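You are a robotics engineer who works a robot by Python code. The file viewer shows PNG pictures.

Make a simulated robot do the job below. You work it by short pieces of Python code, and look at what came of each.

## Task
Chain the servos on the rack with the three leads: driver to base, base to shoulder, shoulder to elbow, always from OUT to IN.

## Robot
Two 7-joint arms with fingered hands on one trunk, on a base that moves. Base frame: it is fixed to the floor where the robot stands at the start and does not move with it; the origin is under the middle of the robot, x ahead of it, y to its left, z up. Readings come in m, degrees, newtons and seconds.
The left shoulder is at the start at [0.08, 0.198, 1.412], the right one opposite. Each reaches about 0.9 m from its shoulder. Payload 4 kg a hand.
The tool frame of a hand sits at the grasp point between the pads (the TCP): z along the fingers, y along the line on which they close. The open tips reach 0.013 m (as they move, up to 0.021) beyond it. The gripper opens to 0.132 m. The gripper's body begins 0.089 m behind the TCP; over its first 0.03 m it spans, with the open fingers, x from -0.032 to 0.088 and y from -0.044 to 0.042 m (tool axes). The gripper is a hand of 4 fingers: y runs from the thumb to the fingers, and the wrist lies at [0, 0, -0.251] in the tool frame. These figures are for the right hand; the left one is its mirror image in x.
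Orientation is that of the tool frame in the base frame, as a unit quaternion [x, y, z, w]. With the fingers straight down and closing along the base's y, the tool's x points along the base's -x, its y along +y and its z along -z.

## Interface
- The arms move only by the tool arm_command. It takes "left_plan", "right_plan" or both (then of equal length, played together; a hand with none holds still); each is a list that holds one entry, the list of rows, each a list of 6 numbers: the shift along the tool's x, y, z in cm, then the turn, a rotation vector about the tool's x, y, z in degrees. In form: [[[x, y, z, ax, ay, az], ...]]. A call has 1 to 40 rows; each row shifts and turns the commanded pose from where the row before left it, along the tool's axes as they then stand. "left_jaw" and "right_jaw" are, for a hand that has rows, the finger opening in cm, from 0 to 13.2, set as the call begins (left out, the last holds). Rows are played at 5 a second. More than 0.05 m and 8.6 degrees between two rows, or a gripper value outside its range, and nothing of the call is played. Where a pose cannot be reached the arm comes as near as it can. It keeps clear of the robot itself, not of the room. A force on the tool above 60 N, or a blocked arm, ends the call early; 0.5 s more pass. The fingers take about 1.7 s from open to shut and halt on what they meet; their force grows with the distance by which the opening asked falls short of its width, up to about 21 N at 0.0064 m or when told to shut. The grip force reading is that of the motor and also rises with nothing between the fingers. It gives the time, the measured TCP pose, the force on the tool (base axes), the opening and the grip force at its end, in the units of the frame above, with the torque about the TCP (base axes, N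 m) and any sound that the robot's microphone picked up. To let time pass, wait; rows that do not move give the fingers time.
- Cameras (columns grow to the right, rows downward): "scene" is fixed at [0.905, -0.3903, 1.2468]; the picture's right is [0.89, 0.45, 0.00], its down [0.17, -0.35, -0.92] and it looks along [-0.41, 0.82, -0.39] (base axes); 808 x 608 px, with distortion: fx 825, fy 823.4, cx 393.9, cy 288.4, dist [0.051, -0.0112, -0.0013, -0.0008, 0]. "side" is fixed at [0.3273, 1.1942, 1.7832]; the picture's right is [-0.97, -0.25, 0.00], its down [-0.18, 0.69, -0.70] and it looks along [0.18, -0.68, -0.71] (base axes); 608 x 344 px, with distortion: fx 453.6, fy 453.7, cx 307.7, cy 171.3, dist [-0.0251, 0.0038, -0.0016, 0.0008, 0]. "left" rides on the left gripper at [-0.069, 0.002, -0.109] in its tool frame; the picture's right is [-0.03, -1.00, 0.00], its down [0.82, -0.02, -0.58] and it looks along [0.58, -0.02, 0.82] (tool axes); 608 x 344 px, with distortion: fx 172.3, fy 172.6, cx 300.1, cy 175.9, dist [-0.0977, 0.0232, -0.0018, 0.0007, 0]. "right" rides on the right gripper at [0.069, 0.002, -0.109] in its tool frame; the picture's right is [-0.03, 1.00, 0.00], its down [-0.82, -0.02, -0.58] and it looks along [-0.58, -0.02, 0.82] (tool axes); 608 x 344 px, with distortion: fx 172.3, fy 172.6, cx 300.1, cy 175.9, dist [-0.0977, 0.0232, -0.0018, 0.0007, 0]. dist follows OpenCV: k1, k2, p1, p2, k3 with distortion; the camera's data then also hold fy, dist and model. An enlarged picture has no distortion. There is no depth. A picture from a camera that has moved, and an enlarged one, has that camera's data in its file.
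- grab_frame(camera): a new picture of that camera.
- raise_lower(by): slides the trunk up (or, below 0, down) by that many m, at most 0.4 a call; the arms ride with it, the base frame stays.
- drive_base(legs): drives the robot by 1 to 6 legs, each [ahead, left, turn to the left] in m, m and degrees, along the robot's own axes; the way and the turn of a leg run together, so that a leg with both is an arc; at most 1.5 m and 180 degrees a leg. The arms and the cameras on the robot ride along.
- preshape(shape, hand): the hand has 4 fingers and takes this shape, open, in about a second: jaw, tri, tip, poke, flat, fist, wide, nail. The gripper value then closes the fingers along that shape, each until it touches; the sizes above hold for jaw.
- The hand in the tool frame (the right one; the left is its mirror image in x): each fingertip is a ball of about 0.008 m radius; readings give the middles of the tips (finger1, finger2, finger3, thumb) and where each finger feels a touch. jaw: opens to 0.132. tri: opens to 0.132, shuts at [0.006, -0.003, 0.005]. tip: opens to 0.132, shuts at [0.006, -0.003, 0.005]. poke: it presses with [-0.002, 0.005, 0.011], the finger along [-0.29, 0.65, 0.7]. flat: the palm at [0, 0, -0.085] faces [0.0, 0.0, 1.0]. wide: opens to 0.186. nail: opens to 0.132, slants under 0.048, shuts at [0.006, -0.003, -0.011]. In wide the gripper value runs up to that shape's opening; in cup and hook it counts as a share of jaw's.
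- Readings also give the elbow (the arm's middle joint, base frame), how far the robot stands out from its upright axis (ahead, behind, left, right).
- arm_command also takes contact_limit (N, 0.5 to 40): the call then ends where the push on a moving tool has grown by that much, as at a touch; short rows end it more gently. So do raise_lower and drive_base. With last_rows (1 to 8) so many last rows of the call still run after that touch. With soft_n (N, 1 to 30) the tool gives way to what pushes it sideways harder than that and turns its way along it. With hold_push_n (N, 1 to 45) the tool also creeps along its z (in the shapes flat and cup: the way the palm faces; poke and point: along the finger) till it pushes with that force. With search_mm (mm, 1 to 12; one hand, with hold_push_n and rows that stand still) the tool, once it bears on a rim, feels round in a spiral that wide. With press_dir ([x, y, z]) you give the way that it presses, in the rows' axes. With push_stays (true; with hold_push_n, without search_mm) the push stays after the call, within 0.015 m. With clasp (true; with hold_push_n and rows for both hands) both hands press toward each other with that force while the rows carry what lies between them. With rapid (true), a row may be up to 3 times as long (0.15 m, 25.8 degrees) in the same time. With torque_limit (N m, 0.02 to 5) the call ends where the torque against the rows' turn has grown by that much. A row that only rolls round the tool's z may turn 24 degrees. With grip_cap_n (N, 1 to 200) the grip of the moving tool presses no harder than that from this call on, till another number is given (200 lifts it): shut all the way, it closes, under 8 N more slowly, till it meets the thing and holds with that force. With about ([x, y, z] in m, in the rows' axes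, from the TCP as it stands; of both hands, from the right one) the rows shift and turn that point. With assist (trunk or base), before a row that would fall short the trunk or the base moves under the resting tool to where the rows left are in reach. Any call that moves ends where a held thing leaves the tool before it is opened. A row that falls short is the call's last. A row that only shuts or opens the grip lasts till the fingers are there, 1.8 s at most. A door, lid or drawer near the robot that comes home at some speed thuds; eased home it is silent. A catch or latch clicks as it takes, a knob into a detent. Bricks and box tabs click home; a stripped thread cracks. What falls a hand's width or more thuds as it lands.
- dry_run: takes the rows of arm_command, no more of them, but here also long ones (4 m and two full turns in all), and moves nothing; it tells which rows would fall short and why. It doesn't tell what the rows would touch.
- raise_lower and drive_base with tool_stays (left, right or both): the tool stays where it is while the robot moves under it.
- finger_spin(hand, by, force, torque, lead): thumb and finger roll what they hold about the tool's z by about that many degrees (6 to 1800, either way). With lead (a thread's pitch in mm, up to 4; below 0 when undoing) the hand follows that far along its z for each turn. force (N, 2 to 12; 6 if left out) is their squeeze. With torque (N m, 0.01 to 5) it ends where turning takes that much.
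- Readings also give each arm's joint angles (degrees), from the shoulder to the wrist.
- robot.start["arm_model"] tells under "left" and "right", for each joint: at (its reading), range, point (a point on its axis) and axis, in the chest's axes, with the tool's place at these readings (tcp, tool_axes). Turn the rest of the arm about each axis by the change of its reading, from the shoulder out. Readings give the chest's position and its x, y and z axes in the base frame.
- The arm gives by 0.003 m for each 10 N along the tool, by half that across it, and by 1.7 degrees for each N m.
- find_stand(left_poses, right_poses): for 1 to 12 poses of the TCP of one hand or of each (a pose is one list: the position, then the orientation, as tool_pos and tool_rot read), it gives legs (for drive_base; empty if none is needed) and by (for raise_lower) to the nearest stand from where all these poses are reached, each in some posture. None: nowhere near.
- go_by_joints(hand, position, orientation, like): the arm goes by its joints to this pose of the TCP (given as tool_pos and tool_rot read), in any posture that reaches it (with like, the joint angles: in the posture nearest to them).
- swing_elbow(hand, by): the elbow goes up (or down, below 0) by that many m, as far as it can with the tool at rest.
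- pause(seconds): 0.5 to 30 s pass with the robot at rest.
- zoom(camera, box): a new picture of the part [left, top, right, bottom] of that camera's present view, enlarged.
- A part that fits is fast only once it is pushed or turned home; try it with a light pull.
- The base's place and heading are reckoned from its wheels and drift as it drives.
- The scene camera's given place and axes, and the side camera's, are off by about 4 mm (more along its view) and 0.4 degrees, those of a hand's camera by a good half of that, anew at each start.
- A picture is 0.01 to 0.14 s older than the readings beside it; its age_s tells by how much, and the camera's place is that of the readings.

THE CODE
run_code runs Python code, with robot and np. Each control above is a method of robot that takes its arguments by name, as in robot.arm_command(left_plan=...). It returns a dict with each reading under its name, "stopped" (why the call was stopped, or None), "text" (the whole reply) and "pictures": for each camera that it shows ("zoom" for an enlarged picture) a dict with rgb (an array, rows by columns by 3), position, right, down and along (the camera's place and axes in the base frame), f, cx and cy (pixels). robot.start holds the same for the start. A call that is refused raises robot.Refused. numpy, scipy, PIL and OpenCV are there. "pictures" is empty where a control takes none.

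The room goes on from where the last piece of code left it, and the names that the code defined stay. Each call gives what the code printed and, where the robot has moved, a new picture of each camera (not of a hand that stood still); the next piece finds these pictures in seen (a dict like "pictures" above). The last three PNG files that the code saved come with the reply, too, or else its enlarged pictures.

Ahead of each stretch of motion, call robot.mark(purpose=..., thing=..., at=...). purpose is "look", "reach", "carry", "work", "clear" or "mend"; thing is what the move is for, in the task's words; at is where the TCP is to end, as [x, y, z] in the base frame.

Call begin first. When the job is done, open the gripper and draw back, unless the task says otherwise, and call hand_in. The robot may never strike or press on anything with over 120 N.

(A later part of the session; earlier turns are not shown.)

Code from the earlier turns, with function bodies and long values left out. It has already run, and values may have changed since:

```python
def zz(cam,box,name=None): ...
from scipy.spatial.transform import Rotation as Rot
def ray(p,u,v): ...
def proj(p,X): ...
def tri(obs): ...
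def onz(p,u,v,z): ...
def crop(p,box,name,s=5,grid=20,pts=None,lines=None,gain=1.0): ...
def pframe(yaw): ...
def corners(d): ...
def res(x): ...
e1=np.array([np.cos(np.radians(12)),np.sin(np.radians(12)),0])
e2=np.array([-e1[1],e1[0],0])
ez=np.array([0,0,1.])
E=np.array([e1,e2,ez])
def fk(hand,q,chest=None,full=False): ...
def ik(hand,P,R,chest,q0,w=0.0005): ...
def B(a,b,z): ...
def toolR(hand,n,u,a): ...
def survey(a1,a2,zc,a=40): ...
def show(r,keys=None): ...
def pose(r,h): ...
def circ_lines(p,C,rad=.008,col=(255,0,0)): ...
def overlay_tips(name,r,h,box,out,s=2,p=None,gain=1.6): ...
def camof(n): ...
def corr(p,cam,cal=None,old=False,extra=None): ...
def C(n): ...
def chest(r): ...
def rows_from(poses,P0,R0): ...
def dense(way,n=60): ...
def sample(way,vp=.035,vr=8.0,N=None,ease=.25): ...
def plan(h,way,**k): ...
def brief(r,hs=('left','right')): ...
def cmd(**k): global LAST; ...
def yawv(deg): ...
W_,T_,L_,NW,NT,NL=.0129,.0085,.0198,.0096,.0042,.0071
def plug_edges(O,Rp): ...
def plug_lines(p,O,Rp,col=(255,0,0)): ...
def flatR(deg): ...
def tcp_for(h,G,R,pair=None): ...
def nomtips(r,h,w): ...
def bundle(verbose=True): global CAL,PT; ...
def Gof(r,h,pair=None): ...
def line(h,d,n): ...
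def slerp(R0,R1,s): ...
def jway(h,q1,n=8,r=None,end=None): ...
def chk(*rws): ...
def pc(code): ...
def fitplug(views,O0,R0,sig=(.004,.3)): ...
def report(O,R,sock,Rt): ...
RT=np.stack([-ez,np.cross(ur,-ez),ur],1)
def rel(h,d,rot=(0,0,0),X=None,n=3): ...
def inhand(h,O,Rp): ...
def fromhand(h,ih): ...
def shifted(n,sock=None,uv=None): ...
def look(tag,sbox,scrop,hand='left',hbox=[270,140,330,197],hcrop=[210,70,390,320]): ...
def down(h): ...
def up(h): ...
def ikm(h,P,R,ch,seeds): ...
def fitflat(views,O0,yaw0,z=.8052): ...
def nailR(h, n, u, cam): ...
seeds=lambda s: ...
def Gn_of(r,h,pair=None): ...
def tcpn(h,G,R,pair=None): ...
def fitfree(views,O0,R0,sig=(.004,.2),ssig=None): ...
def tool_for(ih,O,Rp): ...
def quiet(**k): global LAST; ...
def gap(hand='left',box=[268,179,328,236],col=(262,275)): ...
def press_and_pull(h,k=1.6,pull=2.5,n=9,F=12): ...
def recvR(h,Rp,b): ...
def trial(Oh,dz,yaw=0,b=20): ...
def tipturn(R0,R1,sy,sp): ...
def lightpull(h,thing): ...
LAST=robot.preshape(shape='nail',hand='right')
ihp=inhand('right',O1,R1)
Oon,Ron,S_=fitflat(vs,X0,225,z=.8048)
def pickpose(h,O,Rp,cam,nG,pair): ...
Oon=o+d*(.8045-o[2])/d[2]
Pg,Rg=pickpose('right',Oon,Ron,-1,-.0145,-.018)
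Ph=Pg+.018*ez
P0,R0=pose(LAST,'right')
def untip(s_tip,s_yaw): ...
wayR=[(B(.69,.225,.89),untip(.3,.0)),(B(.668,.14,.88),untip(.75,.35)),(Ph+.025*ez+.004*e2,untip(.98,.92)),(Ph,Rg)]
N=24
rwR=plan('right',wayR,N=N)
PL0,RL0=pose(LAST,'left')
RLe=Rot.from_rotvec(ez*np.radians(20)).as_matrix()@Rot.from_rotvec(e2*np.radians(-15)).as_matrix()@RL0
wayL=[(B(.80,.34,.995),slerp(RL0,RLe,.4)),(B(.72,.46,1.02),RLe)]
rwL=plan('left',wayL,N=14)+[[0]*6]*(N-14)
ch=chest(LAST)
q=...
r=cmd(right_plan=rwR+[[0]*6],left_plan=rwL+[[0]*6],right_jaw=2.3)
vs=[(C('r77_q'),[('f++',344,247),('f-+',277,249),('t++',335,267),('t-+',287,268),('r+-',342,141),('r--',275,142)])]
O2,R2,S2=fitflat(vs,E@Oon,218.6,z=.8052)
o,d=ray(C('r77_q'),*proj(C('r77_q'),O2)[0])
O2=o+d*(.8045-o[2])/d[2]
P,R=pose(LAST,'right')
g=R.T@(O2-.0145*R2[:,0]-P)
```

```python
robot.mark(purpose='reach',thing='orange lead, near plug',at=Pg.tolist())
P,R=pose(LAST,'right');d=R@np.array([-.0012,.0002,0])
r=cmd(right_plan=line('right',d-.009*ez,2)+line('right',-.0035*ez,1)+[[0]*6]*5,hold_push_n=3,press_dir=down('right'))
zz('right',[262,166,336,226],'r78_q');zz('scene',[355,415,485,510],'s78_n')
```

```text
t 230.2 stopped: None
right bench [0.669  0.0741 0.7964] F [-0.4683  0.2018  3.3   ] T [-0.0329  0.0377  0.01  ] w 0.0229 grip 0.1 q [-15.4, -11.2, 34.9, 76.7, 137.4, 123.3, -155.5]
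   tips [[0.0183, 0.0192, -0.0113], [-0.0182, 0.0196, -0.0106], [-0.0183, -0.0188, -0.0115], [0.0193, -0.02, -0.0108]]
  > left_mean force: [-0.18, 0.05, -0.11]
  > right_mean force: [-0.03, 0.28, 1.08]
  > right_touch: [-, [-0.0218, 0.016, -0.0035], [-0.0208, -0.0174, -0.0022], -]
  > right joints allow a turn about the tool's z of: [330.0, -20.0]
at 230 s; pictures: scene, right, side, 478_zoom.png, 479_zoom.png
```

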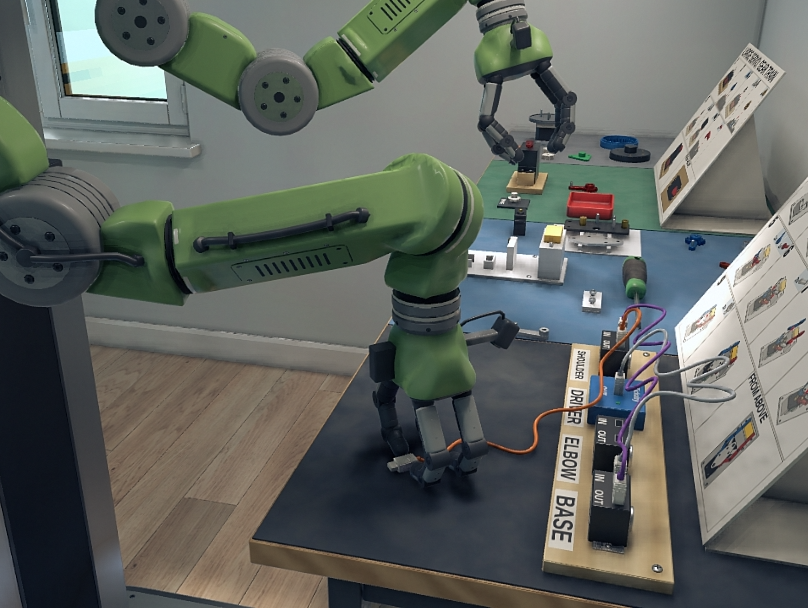

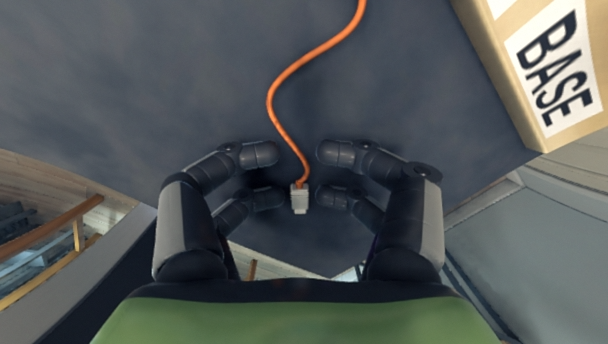

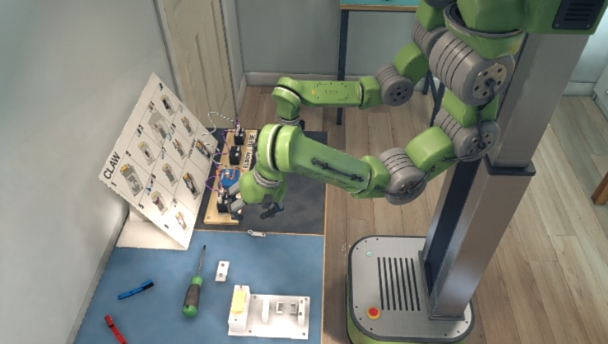

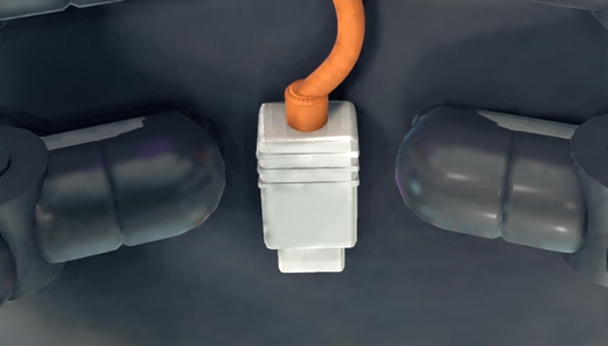

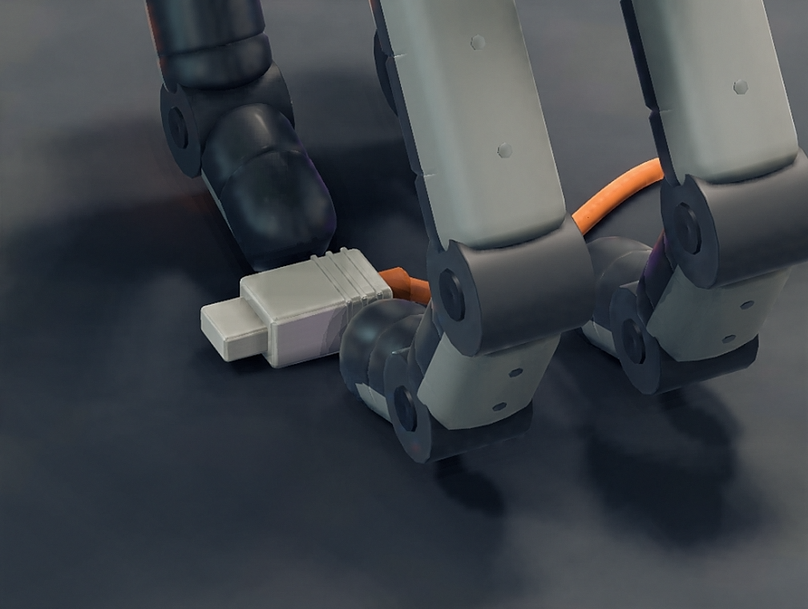

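```python
r=cmd(right_plan=[[0]*6]*8,right_jaw=0,grip_cap_n=6,hold_push_n=3,press_dir=down('right'))
t=np.array(r['right_fingertips'])
if t[1,1]-t[2,1]>.02:
    robot.mark(purpose='carry',thing='orange lead, near plug',at=(pose(LAST,'right')[0]+.014*ez).tolist())
    r=cmd(right_plan=line('right',.003*ez,1)+line('right',.011*ez,2))
zz('right',[262,136,336,226],'r79_q');zz('scene',[355,405,485,500],'s79_n')
```

```text
t 232.2 stopped: None
right bench [0.6686 0.0736 0.7967] F [ 0.2396 -1.2777  2.7   ] T [ 0.0462 -0.0712 -0.02  ] w 0.0029 grip 5.8 q [-15.3, -11.3, 34.9, 76.9, 137.6, 123.1, -155.5]
   tips [[0.0183, 0.005, -0.0096], [-0.0175, 0.0115, -0.0127], [-0.018, -0.0129, -0.011], [0.0187, -0.0082, -0.0111]]
  > left_mean force: [0.0, 0.26, -0.1]
  > right_mean force: [0.16, -0.3, 2.98]
  > right_touch: [[0.0177, 0.0055, -0.0024], [-0.0192, 0.0058, -0.0111], [-0.0187, -0.0065, -0.0099], [0.0164, -0.0042, -0.0025]]
  > right joints allow a turn about the tool's z of: [330.0, -20.0]
t 233.4 stopped: None
right bench [0.6686 0.0753 0.8094] F [-0.5869  0.1247  0.3   ] T [-0.0083 -0.0391  0.01  ] w 0.0025 grip 6.0 q [-15.4, -12.1, 37.0, 77.4, 135.7, 126.2, -157.2]
   tips [[0.0183, 0.005, -0.0096], [-0.0175, 0.0115, -0.0127], [-0.018, -0.0129, -0.011], [0.0199, -0.0071, -0.0106]]
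  > right_touch: [-, [-0.0194, 0.0058, -0.0109], [-0.0179, -0.007, -0.011], -]
  > right joints allow a turn about the tool's z of: [330.0, -20.0]
at 233 s; pictures: scene, right, side, 483_zoom.png, 484_zoom.png
```

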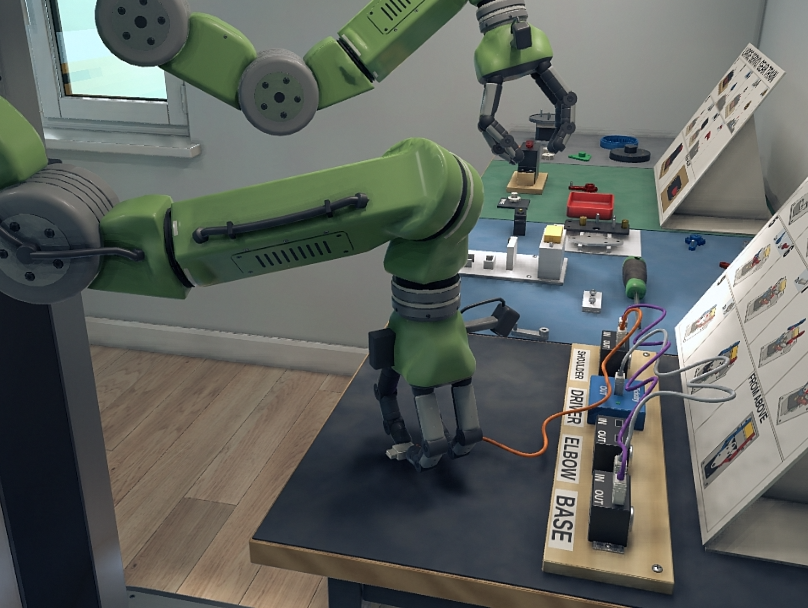

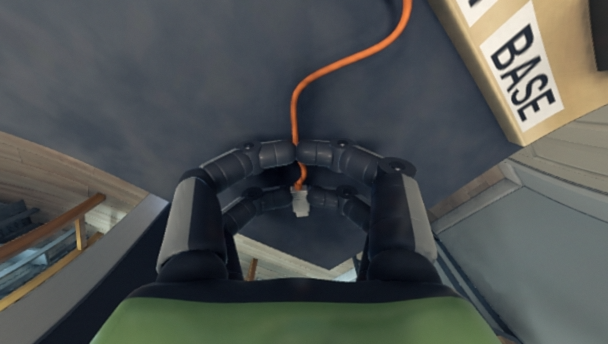

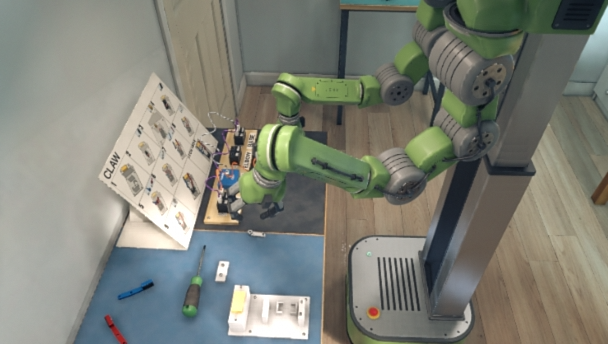

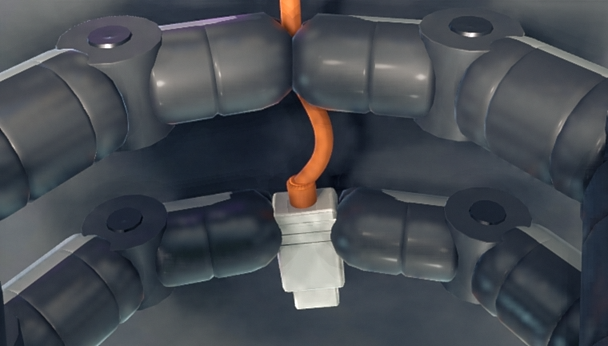

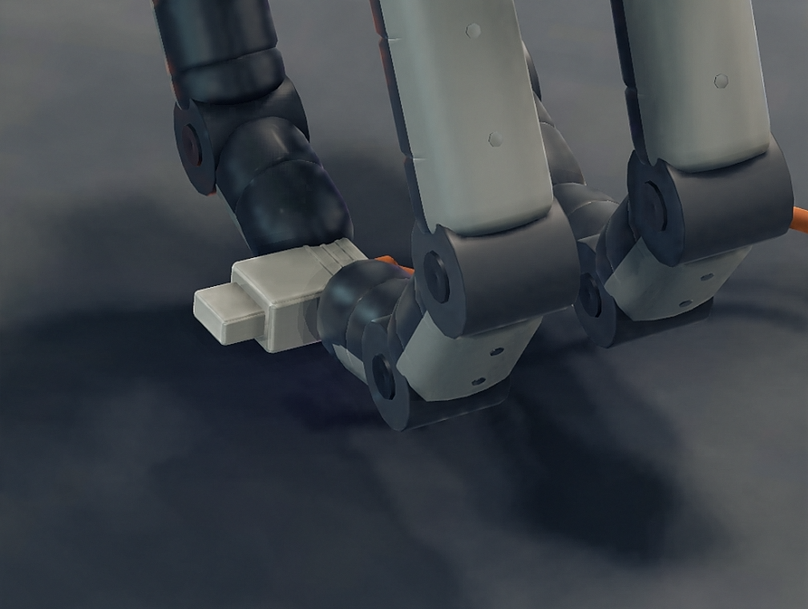

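```python
robot.mark(purpose='carry',thing='orange lead, near plug',at=(pose(LAST,'right')[0]+.02*ez).tolist())
r=cmd(right_plan=line('right',.02*ez,4)+[[0]*6],right_jaw=0,grip_cap_n=18);S80=r
zz('right',[276,182,326,224],'r80_q');zz('scene',[372,408,436,456],'s80_n')
O_,R_=fromhand('right',(np.array([-.032,.001,-.008]),ihp[1]))
crop('r80_q',[0,0,808,700],'a.png',s=2,grid=50,gain=1)
crop('s80_n',[0,0,808,700],'b.png',s=1,grid=50,gain=1.2);
```

```text
t 234.5 stopped: None
right bench [0.6683 0.0734 0.8303] F [ 0.5453 -0.3204  0.2   ] T [-0.0021 -0.0098  0.03  ] w 0.0011 grip 17.5 q [-15.2, -13.5, 40.6, 78.2, 132.6, 131.0, -160.5]
   tips [[0.0183, 0.005, -0.0096], [-0.018, 0.0112, -0.012], [-0.0177, -0.0117, -0.0122], [0.0199, -0.0071, -0.0106]]
  > right_touch: [-, [-0.0187, 0.0069, -0.0111], [-0.0175, -0.0069, -0.0124], -]
  > right joints allow a turn about the tool's z of: [340.0, -10.0]
at 235 s; pictures: scene, right, side, a.png, b.png
```

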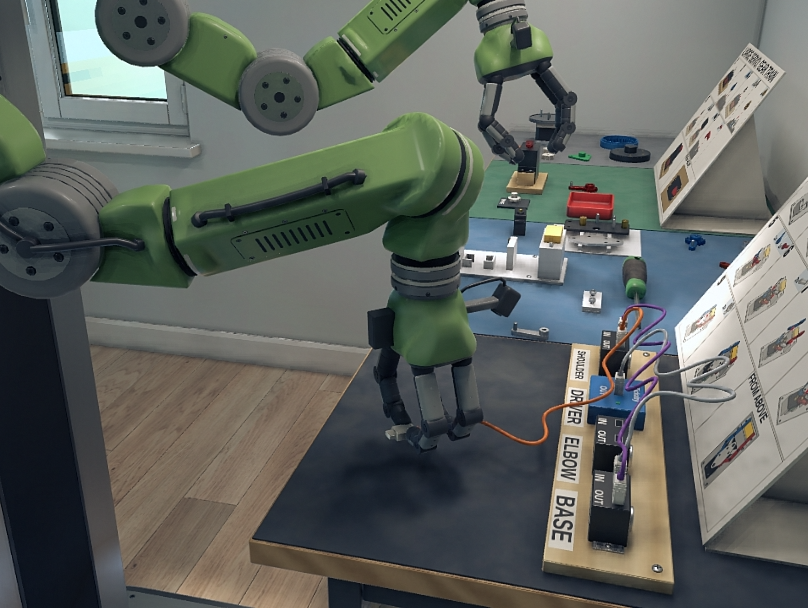

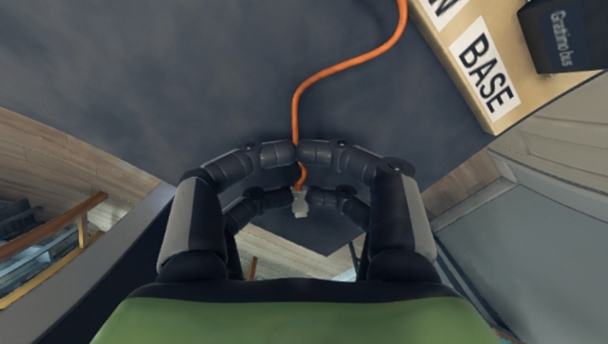

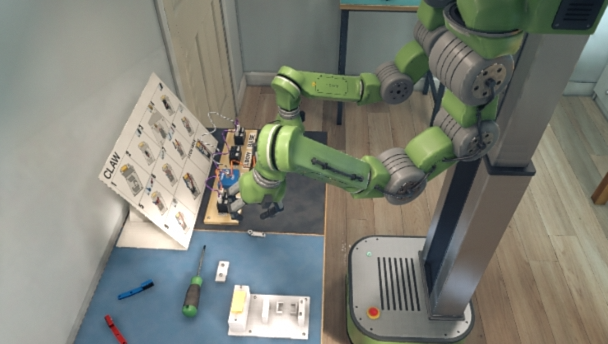

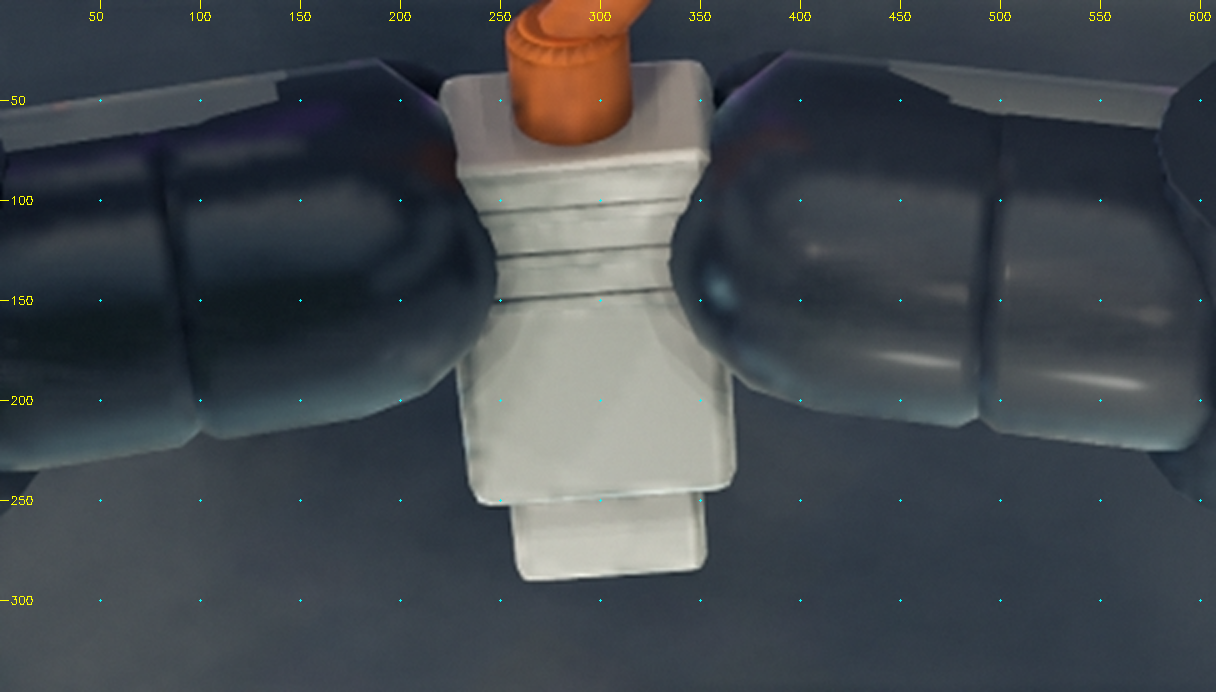

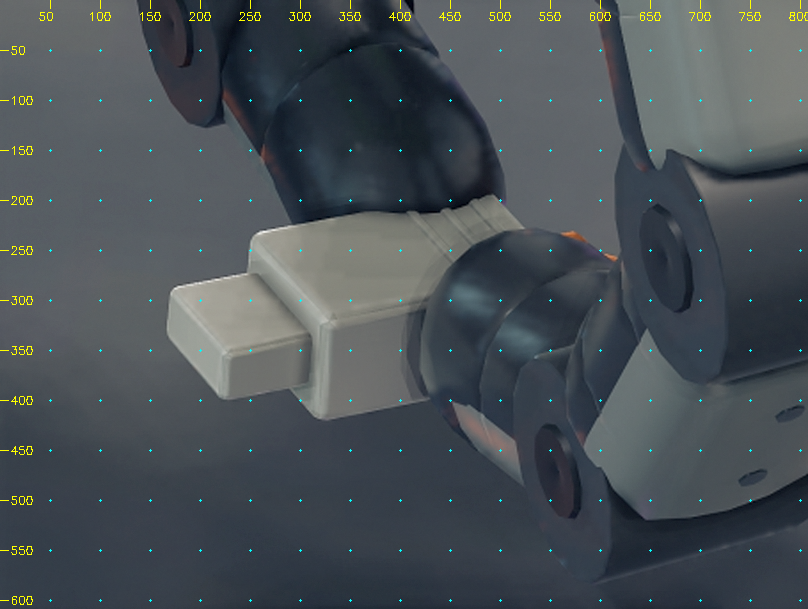

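```python
vs=[(C('r80_q'),[('f++',369,244),('f-+',236,253),('t++',354,284),('t-+',258,291),('r+-',355,29),('r--',219,38),('r0+',291,81)]),
    (C('s80_n'),[('f++',328,320),('f+-',323,422),('f-+',251,231),('t++',225,351),('t+-',223,402),('t-+',169,287),('t--',167,335),('r-+',498,194)])]
O_,R_=fitfree(vs,O_,R_,ssig=.002)
ihn=inhand('right',O_,R_);print(ihn[0]*1000,'\n',ihn[1])
crop('s80_n',[0,0,808,700],'a.png',s=1,grid=50,gain=1.2,lines=plug_lines(C('s80_n'),O_,R_))
for tl in(0,2,4):
    Rp_t=Rot.from_rotvec(e2*np.radians(tl)).as_matrix()@RT
    Pt,Rt=tool_for(ihn,PT['el_in'],Rp_t);print(tl,'seated: tcp',E@Pt,'wrist',E@(Pt-.251*Rt[:,2]),E@Rt[:,2],E@Rt[:,1])
```

```text
rms 1.74 O [0.642  0.053  0.8381] shifts mm [[0.0, 0.0, 0.0], [0.1, -0.4, 1.7]]
[-33.0272  -0.268   -8.5876] 
 [[-0.9926  0.0304  0.1178]
 [ 0.0324  0.9994  0.0145]
 [-0.1173  0.0182 -0.9929]]
0 seated: tcp [0.8427 0.1072 0.8813] wrist [0.5935 0.1129 0.8518] [ 0.9928 -0.0226  0.1173] [-0.0189 -0.9993 -0.0324]
2 seated: tcp [0.8438 0.1072 0.8811] wrist [0.5938 0.1129 0.8604] [ 0.9963 -0.0226  0.0826] [-0.02   -0.9993 -0.0317]
4 seated: tcp [0.845  0.1072 0.8809] wrist [0.5944 0.1129 0.8689] [ 0.9986 -0.0226  0.0478] [-0.0211 -0.9993 -0.031 ]
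at 235 s; pictures: a.png
```

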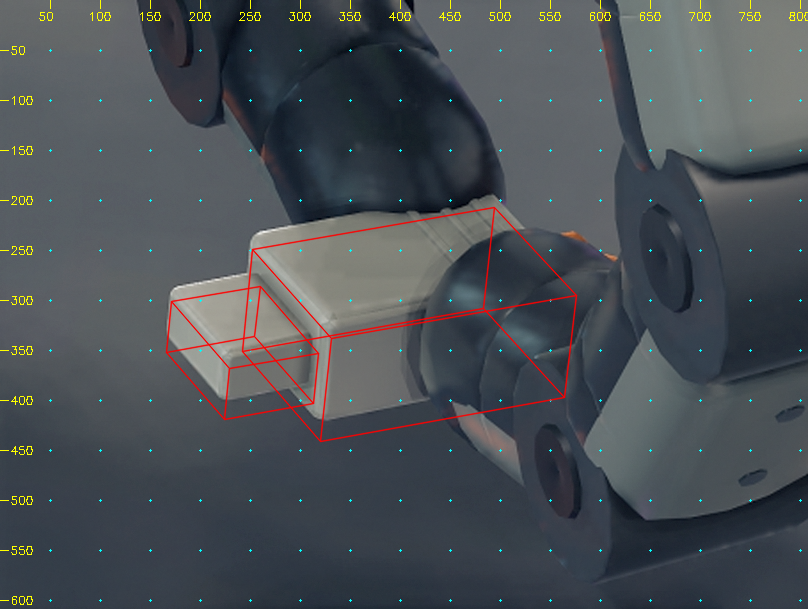

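```python
Rp_t=Rot.from_rotvec(e2*np.radians(3.5)).as_matrix()@RT
O0,Rp0=fromhand('right',ihn)
Oe=PT['el_in']+(NL+.009)*ez+.0015*e1
way=[tool_for(ihn,O,tipturn(Rp0,Rp_t,sy,sp)) for O,sy,sp in[(B(.665,.06,.885),.45,.2),(B(.735,.085,.91),.9,.6),(B(.80,.104,.90),1,.92),(B(.834,.1086,.879),1,1),(Oe,1,1)]]
poses=sample([pose(LAST,'right')]+way,N=24);rw=rows_from(poses,*pose(LAST,'right'));chk(rw)
q=np.array(LAST['right_joint angles']);ch=chest(LAST)
for i,(P,R) in enumerate(poses):
    q,e=ik('right',P,R,ch,q)
    if i%2: print(i,np.round(q),round(e,3),'tcp',E@P,'wrist',E@(P-.251*R[:,2]))
print(robot.dry_run(right_plan=[rw+[list(np.r_[way[-1][1].T@(-2.5*ez),0,0,0])]])['text'])
```

```text
24 rows; max 2.14 4.91
1 [ -15.  -11.   33.   88.  131.  132. -157.] 0.0 tcp [0.6735 0.0723 0.8442] wrist [0.6512 0.068  1.0942]
3 [ -16.  -14.   34.   94.  133.  127. -147.] 0.0 tcp [0.684  0.0714 0.8673] wrist [0.6306 0.0672 1.1125]
5 [ -18.  -17.   35.   98.  133.  120. -136.] 0.0 tcp [0.6957 0.0712 0.8859] wrist [0.6122 0.0708 1.1226]
7 [ -18.  -21.   35.  102.  137.  108. -124.] 0.0 tcp [0.7088 0.0723 0.901 ] wrist [0.5909 0.0691 1.1226]
9 [ -20.  -24.   35.  104.  140.   95. -112.] 0.0 tcp [0.7236 0.0754 0.9154] wrist [0.573  0.0713 1.1162]
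11 [-22. -27.  34. 104. 140.  82. -99.] 0.0 tcp [0.7393 0.0798 0.9267] wrist [0.5596 0.0776 1.102 ]
13 [-25. -28.  34. 102. 137.  69. -84.] 0.0 tcp [0.7554 0.0846 0.9327] wrist [0.551  0.0871 1.0785]
15 [-26. -28.  32.  98. 130.  54. -66.] 0.0 tcp [0.7705 0.0893 0.933 ] wrist [0.5452 0.0933 1.0434]
17 [-28. -27.  30.  91. 116.  41. -44.] 0.0 tcp [0.7849 0.0948 0.9329] wrist [0.5442 0.099  1.0037]
19 [-28. -23.  27.  83.  90.  34. -13.] 0.0 tcp [0.8039 0.1009 0.9325] wrist [0.5546 0.106  0.9618]
21 [-26. -13.  22.  68.  56.  36.  20.] 0.0 tcp [0.836  0.1068 0.9178] wrist [0.5852 0.1125 0.91  ]
23 [-25.  -8.  20.  60.  44.  40.  31.] 0.0 tcp [0.8462 0.1072 0.897 ] wrist [0.5957 0.1129 0.8828]
every row is in reach
right fingertips at the last pose, as now bent (base frame): [[0.796, 0.276, 0.888], [0.797, 0.271, 0.852], [0.792, 0.293, 0.852], [0.794, 0.288, 0.889]]
at 235 s; pictures: scene, side
```

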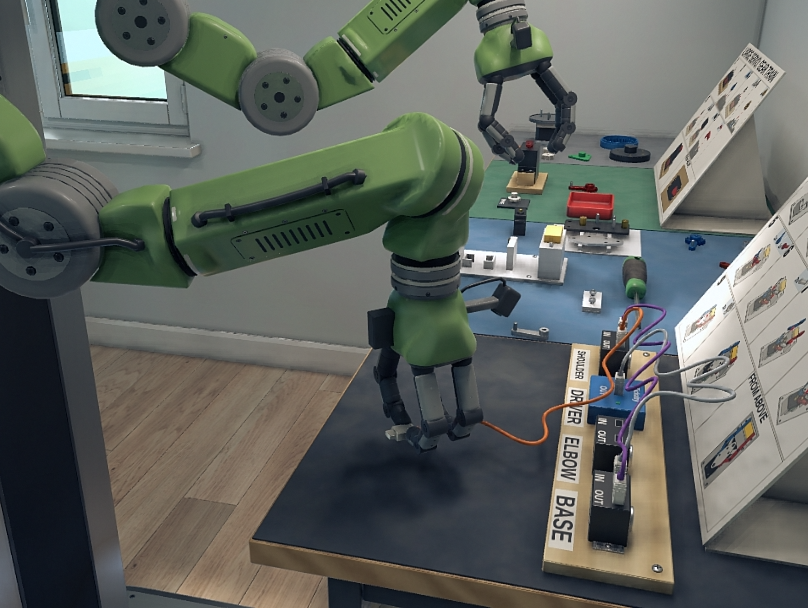

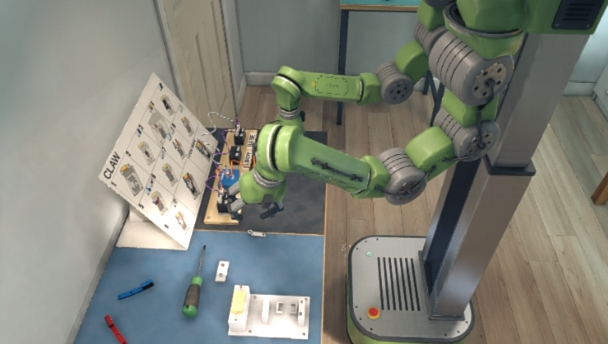

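```python
Oe=PT['el_in']+(NL+.014)*ez+.001*e1
way=[tool_for(ihn,O,tipturn(Rp0,Rp_t,sy,sp)) for O,sy,sp in[(B(.665,.06,.885),.45,.2),(B(.735,.085,.91),.9,.6),(B(.80,.104,.90),1,.92),(B(.833,.1086,.882),1,1),(Oe,1,1)]]
rw=plan('right',way,vp=.016,vr=5.5);chk(rw)
robot.mark(purpose='carry',thing='orange lead, near plug to ELBOW IN',at=way[-1][0].tolist())
r=cmd(right_plan=rw+[[0]*6]);S81=r
O_,R_=fromhand('right',ihn);report(O_,R_,'el_in',RT)
zz('right',[278,182,326,232],'r81_r');zz('scene',[592,376,650,436],'s81_q');zz('scene',[500,270,750,460],'s81_k')
crop('r81_r',[0,0,808,700],'a.png',s=2,grid=50,gain=1.2)
crop('s81_q',[0,0,808,808],'b.png',s=1,grid=50,gain=1.4,lines=plug_lines(C('s81_q'),O_,R_),pts=[proj(C('s81_q'),PT[k])[0] for k in('el_in','el_out')])
crop('s81_k',[0,0,808,808],'c.png',s=1,grid=0);
```

```text
23 rows; max 1.55 5.35
t 239.5 stopped: None
right bench [0.8461 0.1098 0.9004] F [-0.3081  0.4744  0.2   ] T [ 0.0139  0.0175 -0.04  ] w 0.0007 grip 17.6 q [-25.9, 3.5, -6.8, 79.7, 50.9, 37.0, 24.5]
   tips [[0.0183, 0.005, -0.0096], [-0.018, 0.0112, -0.012], [-0.0182, -0.0112, -0.0123], [0.0186, -0.0068, -0.0112]]
  > right_touch: [-, [-0.0177, 0.0074, -0.0119], [-0.0168, -0.0064, -0.0116], -]
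  > right joints allow a turn about the tool's z of: [140.0, -200.0]
tip - socket (mm, bench) [ 0.736   2.5    12.4221]  rot to target (deg, bench) [ 0.109  -3.8155 -0.1168]
at 240 s; pictures: scene, right, side, a.png, b.png, c.png
```

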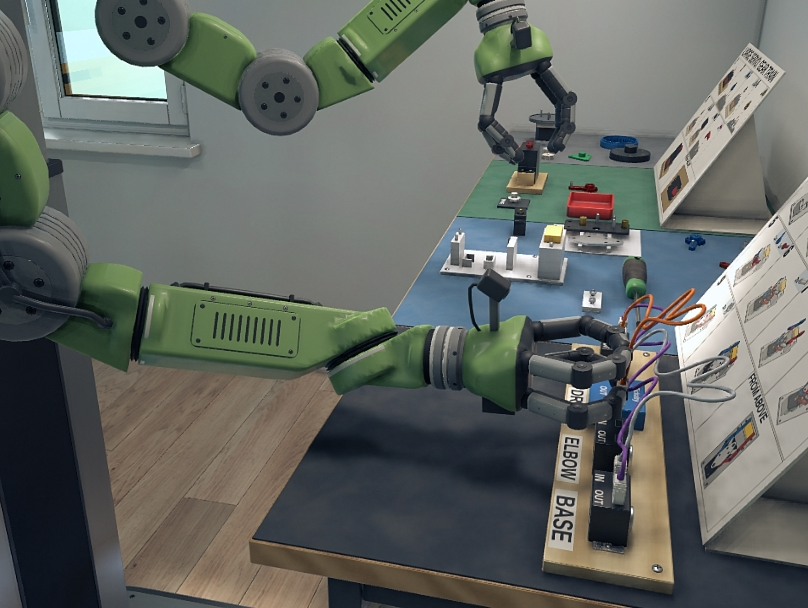

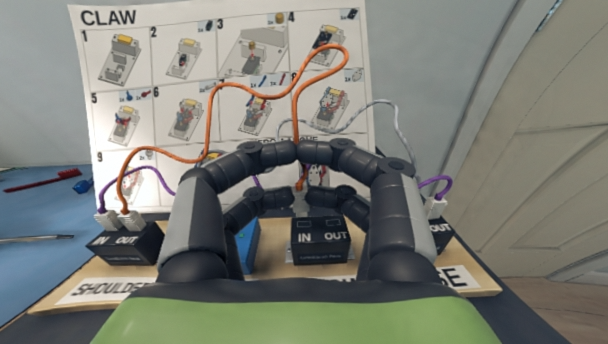

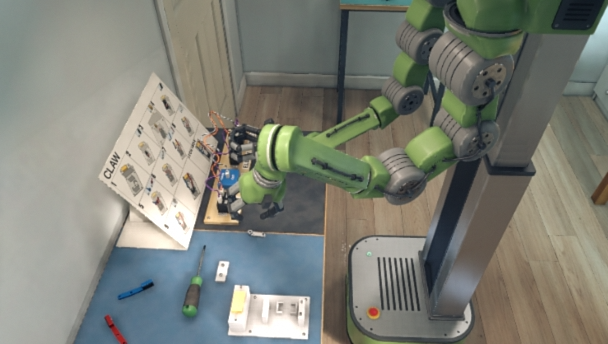

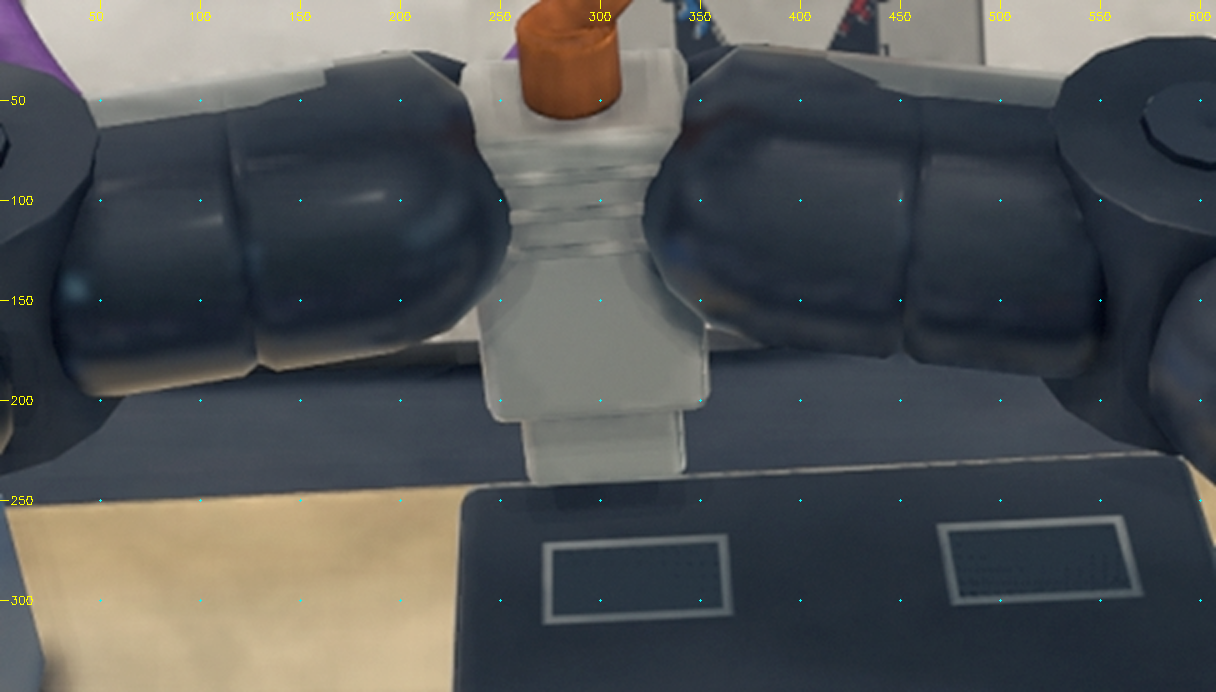

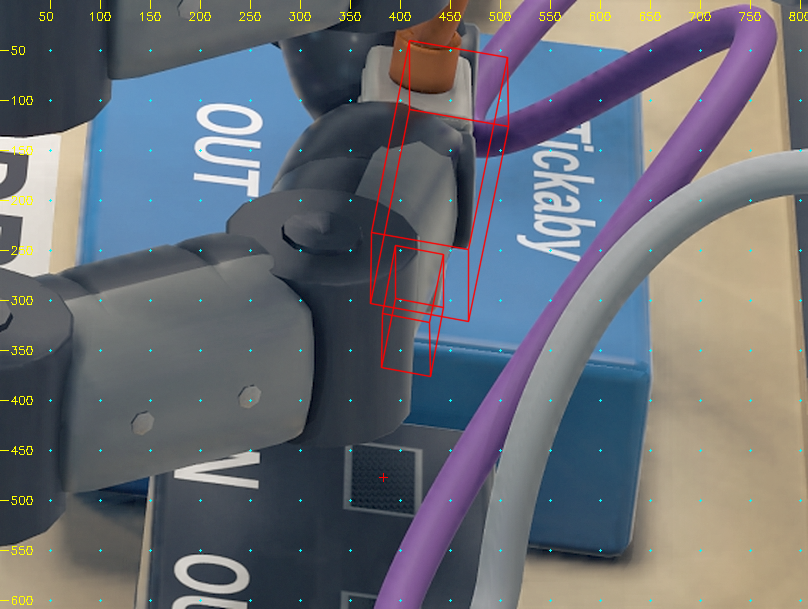

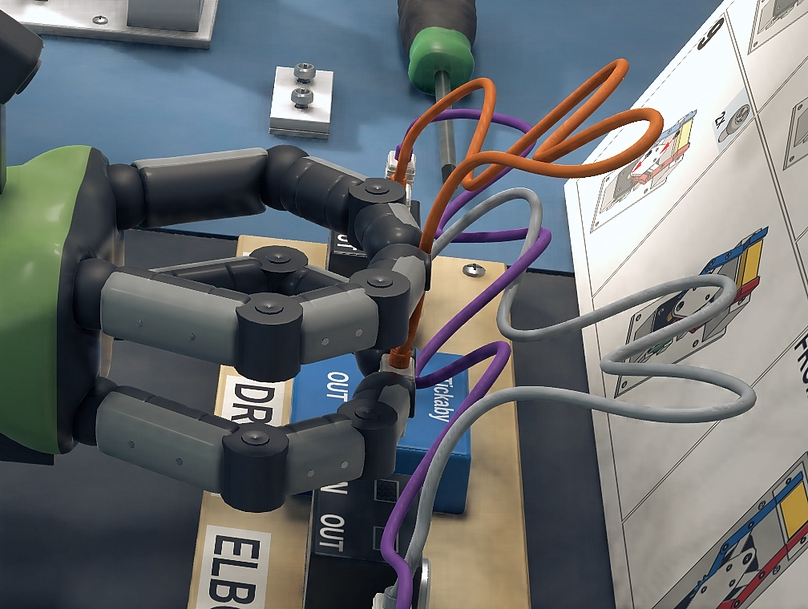

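```python
zz('scene',[606,378,636,416],'s81_r')
crop('s81_r',[250,0,560,608],'b.png',s=2,grid=25,gain=1.3)
crop('s81_q',[330,20,530,540],'a.png',s=2,grid=25,gain=1.3);
```

```text
at 240 s; pictures: b.png, a.png
```

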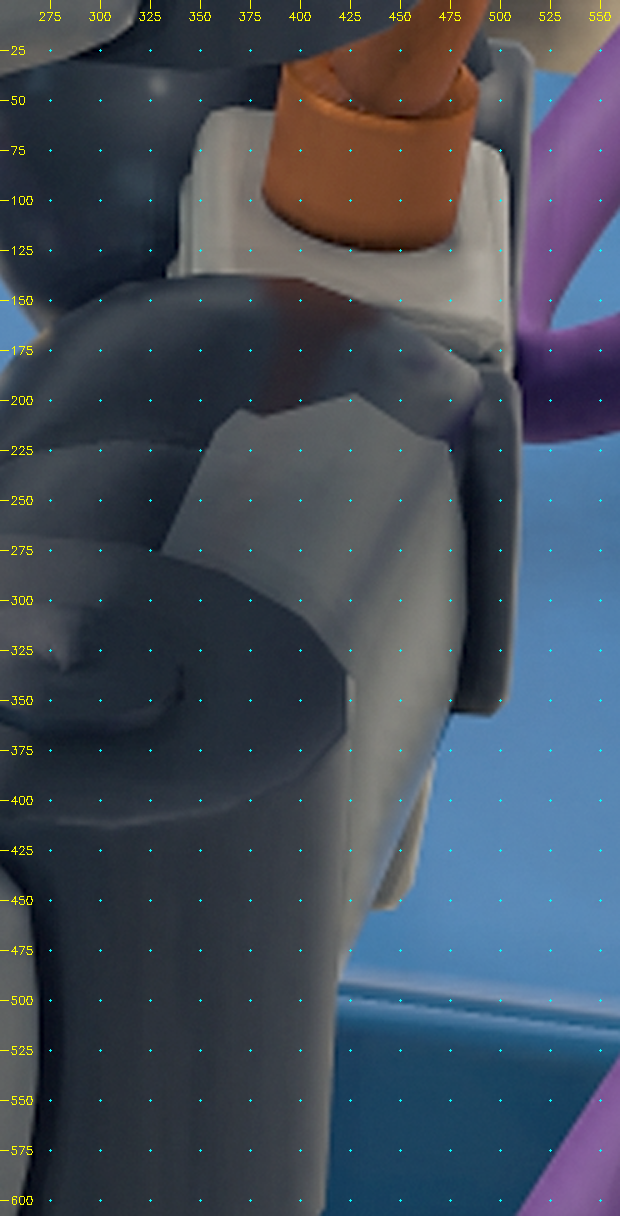

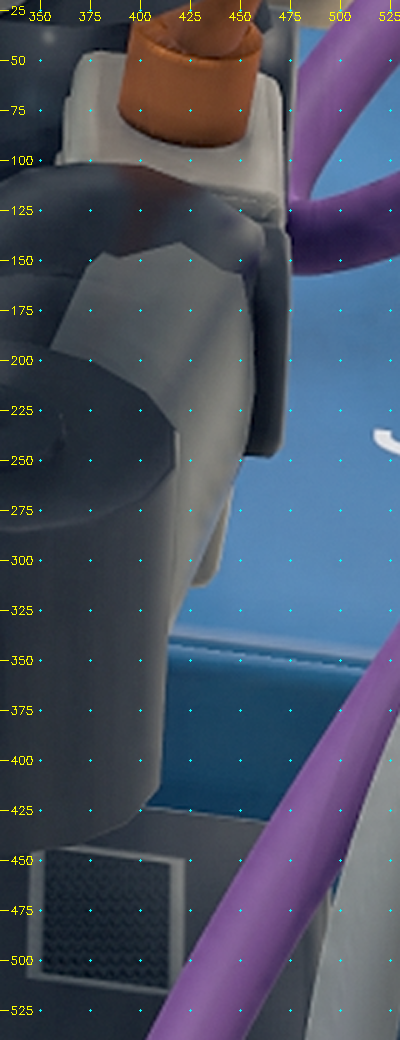

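```python
pr_=shifted('r81_r','el_in',(318,289));ps_=shifted('s81_q','el_in',(383,479))
vs=[(pr_,[('f++',356,204),('f-+',246,212),('t++',344,237),('t-+',264,243),('r+-',342,23),('r--',229,31),('r0+',288,68)]),
    (ps_,[('f+-',439,314),('r-+',368,45),('r--',471,58),('r+-',471,125)])]
O1,R1=fitplug(vs,O_,R_);report(O1,R1,'el_in',RT)
crop('s81_q',[250,0,600,608],'b.png',s=2,grid=50,gain=1.4,lines=plug_lines(ps_,O1,R1));
```

```text
r81_r camera shift mm [-1.9  0.2 -1.7]
s81_q camera shift mm [-0.   0.1  0.1]
res [ 0.   0.9 -0.4  0.8 -0.3  0.9  0.7  0.5  0.9  0.   1.3  0.4  0.3  3.   1.1  6.   3.  -4.1 -1.7 -3.2  1.2 -2.7]
tip - socket (mm, bench) [-1.6341  1.2894 12.6598]  rot to target (deg, bench) [ 0.9696 -2.0331 -0.8791]
at 240 s; pictures: b.png
```

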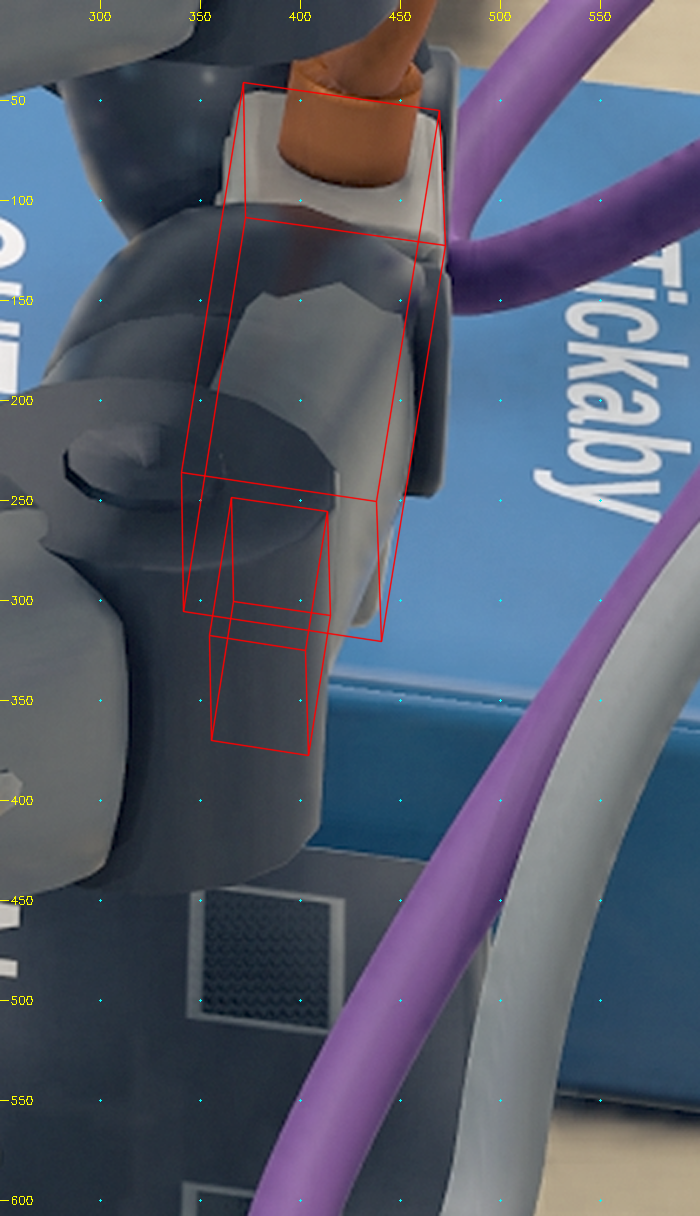

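```python
robot.mark(purpose='carry',thing='orange lead, near plug to ELBOW IN',at=(pose(LAST,'right')[0]-.01*ez).tolist())
X=O1+R1[:,0]*NL;ihn=inhand('right',O1,R1)
r=cmd(right_plan=rel('right',B(.0016,-.0013,-.0097),e1*.8-ez*.7,X=X,n=4)+[[0]*6]);S82=r
zz('right',[280,182,324,226],'r82_r');zz('scene',[592,376,650,436],'s82_q')
O_,R_=fromhand('right',ihn);report(O_,R_,'el_in',RT)
crop('r82_r',[0,0,808,700],'a.png',s=2,grid=50,gain=1.2)
crop('s82_q',[250,100,600,560],'b.png',s=2,grid=25,gain=1.4,lines=plug_lines(ps_,O_,R_));
```

```text
t 240.6 stopped: None
right bench [0.8477 0.1084 0.8904] F [ 0.1748 -0.1394  0.5   ] T [-0.0139 -0.0175  0.01  ] w 0.0007 grip 17.9 q [-25.8, 4.8, -7.5, 77.2, 48.6, 38.4, 27.1]
   tips [[0.0183, 0.005, -0.0096], [-0.018, 0.0112, -0.012], [-0.0182, -0.0112, -0.0123], [0.0186, -0.0068, -0.0112]]
  > right_touch: [-, [-0.0184, 0.0069, -0.0119], [-0.0177, -0.0065, -0.0126], -]
  > right joints allow a turn about the tool's z of: [140.0, -200.0]
tip - socket (mm, bench) [-0.1563  0.378   2.682 ]  rot to target (deg, bench) [ 0.4462 -2.1441 -0.42  ]
at 241 s; pictures: scene, right, side, a.png, b.png
```

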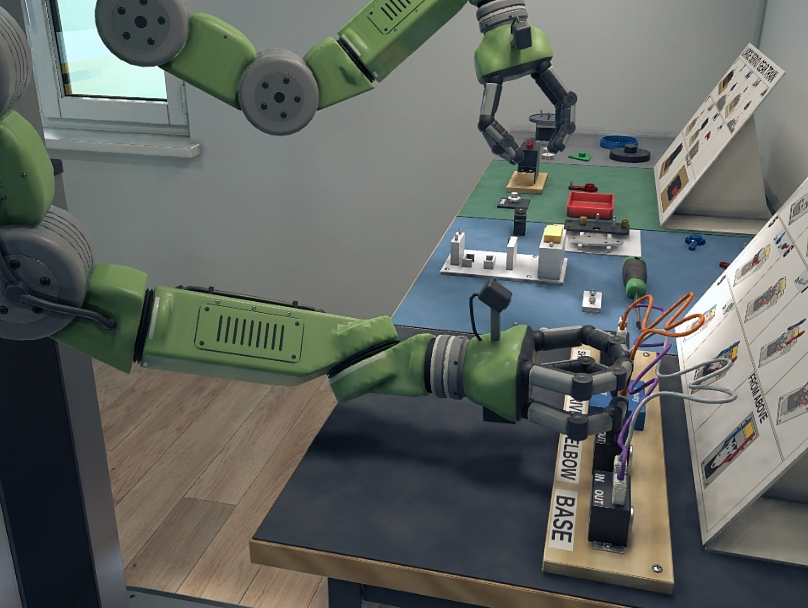

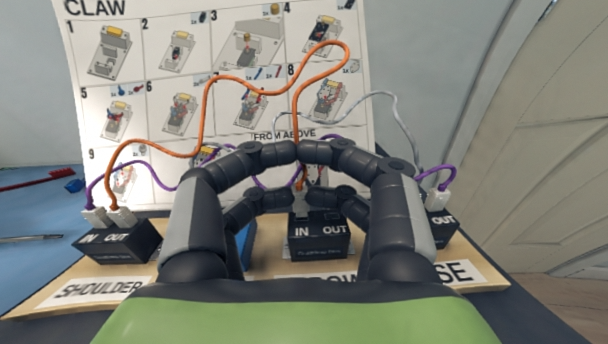

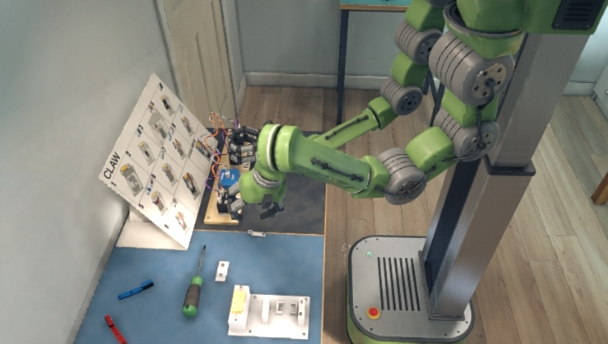

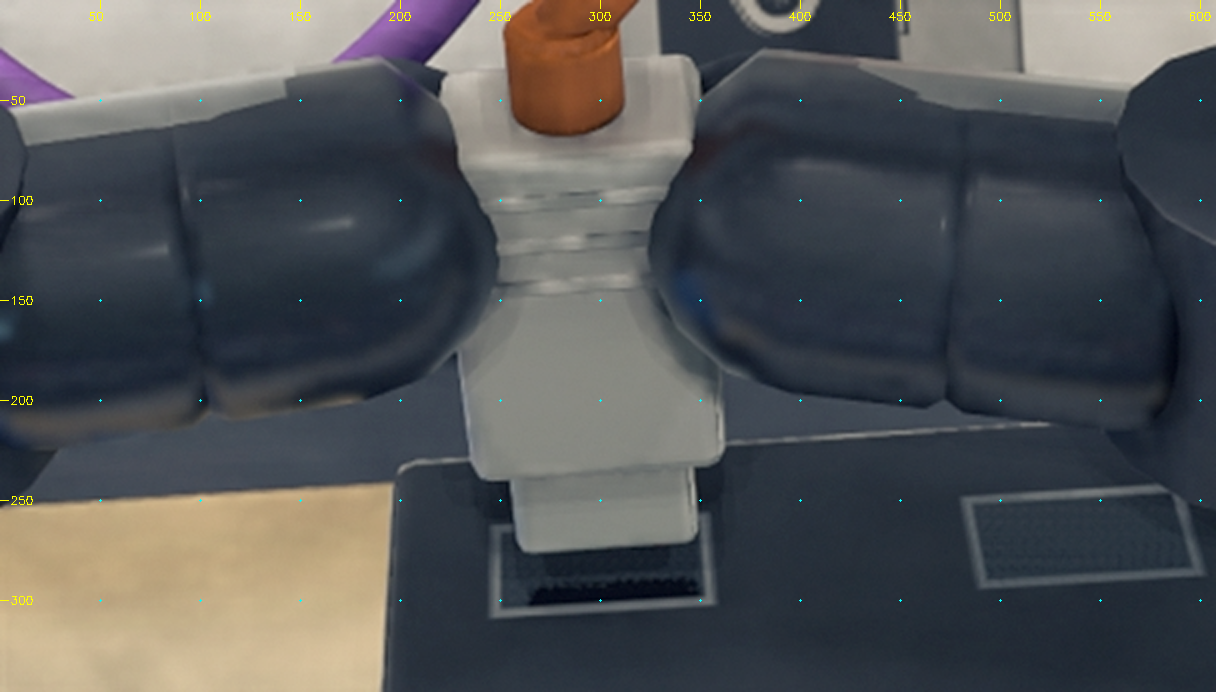

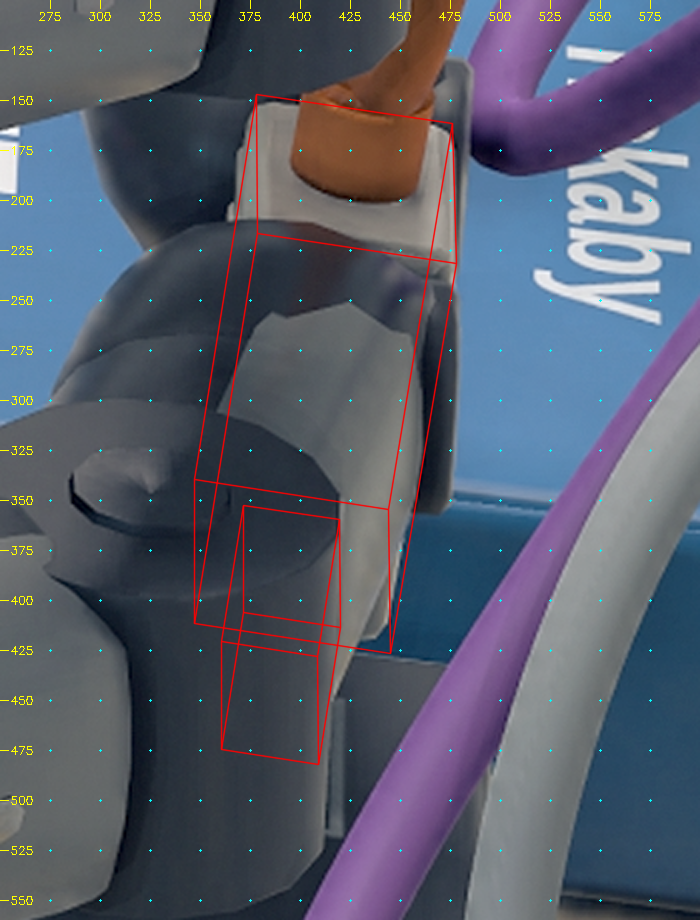

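```python
robot.mark(purpose='work',thing='orange plug into ELBOW IN',at=(pose(LAST,'right')[0]-.010*ez).tolist())
r=cmd(right_plan=line('right',B(.0001,.0001,-.0005),1)+[[0]*6]*5,hold_push_n=3,press_dir=down('right'));S83=r
zz('right',[280,182,324,226],'r83_r');zz('scene',[592,376,650,436],'s83_q')
O_,R_=fromhand('right',ihn);report(O_,R_,'el_in',RT)
```

```text
t 242.0 stopped: None
right bench [0.8474 0.1077 0.8879] F [-0.0501  0.7263  2.4   ] T [0.0216 0.0056 0.05  ] w 0.0007 grip 17.9 q [-25.8, 5.3, -7.9, 76.1, 47.3, 38.9, 28.3]
   tips [[0.0183, 0.005, -0.0096], [-0.018, 0.0112, -0.012], [-0.0184, -0.0118, -0.0119], [0.0186, -0.0068, -0.0112]]
  > left_mean force: [-0.06, -0.24, -0.02]
  > right_mean force: [0.21, 0.2, 1.31]
  > right_touch: [-, [-0.0195, 0.0061, -0.0117], [-0.0178, -0.0073, -0.0126], -]
  > right joints allow a turn about the tool's z of: [140.0, -200.0]
tip - socket (mm, bench) [-0.4202 -0.4143  0.1816]  rot to target (deg, bench) [ 0.4535 -2.1409 -0.5811]
at 242 s; pictures: scene, right, side, 503_zoom.png, 504_zoom.png
```

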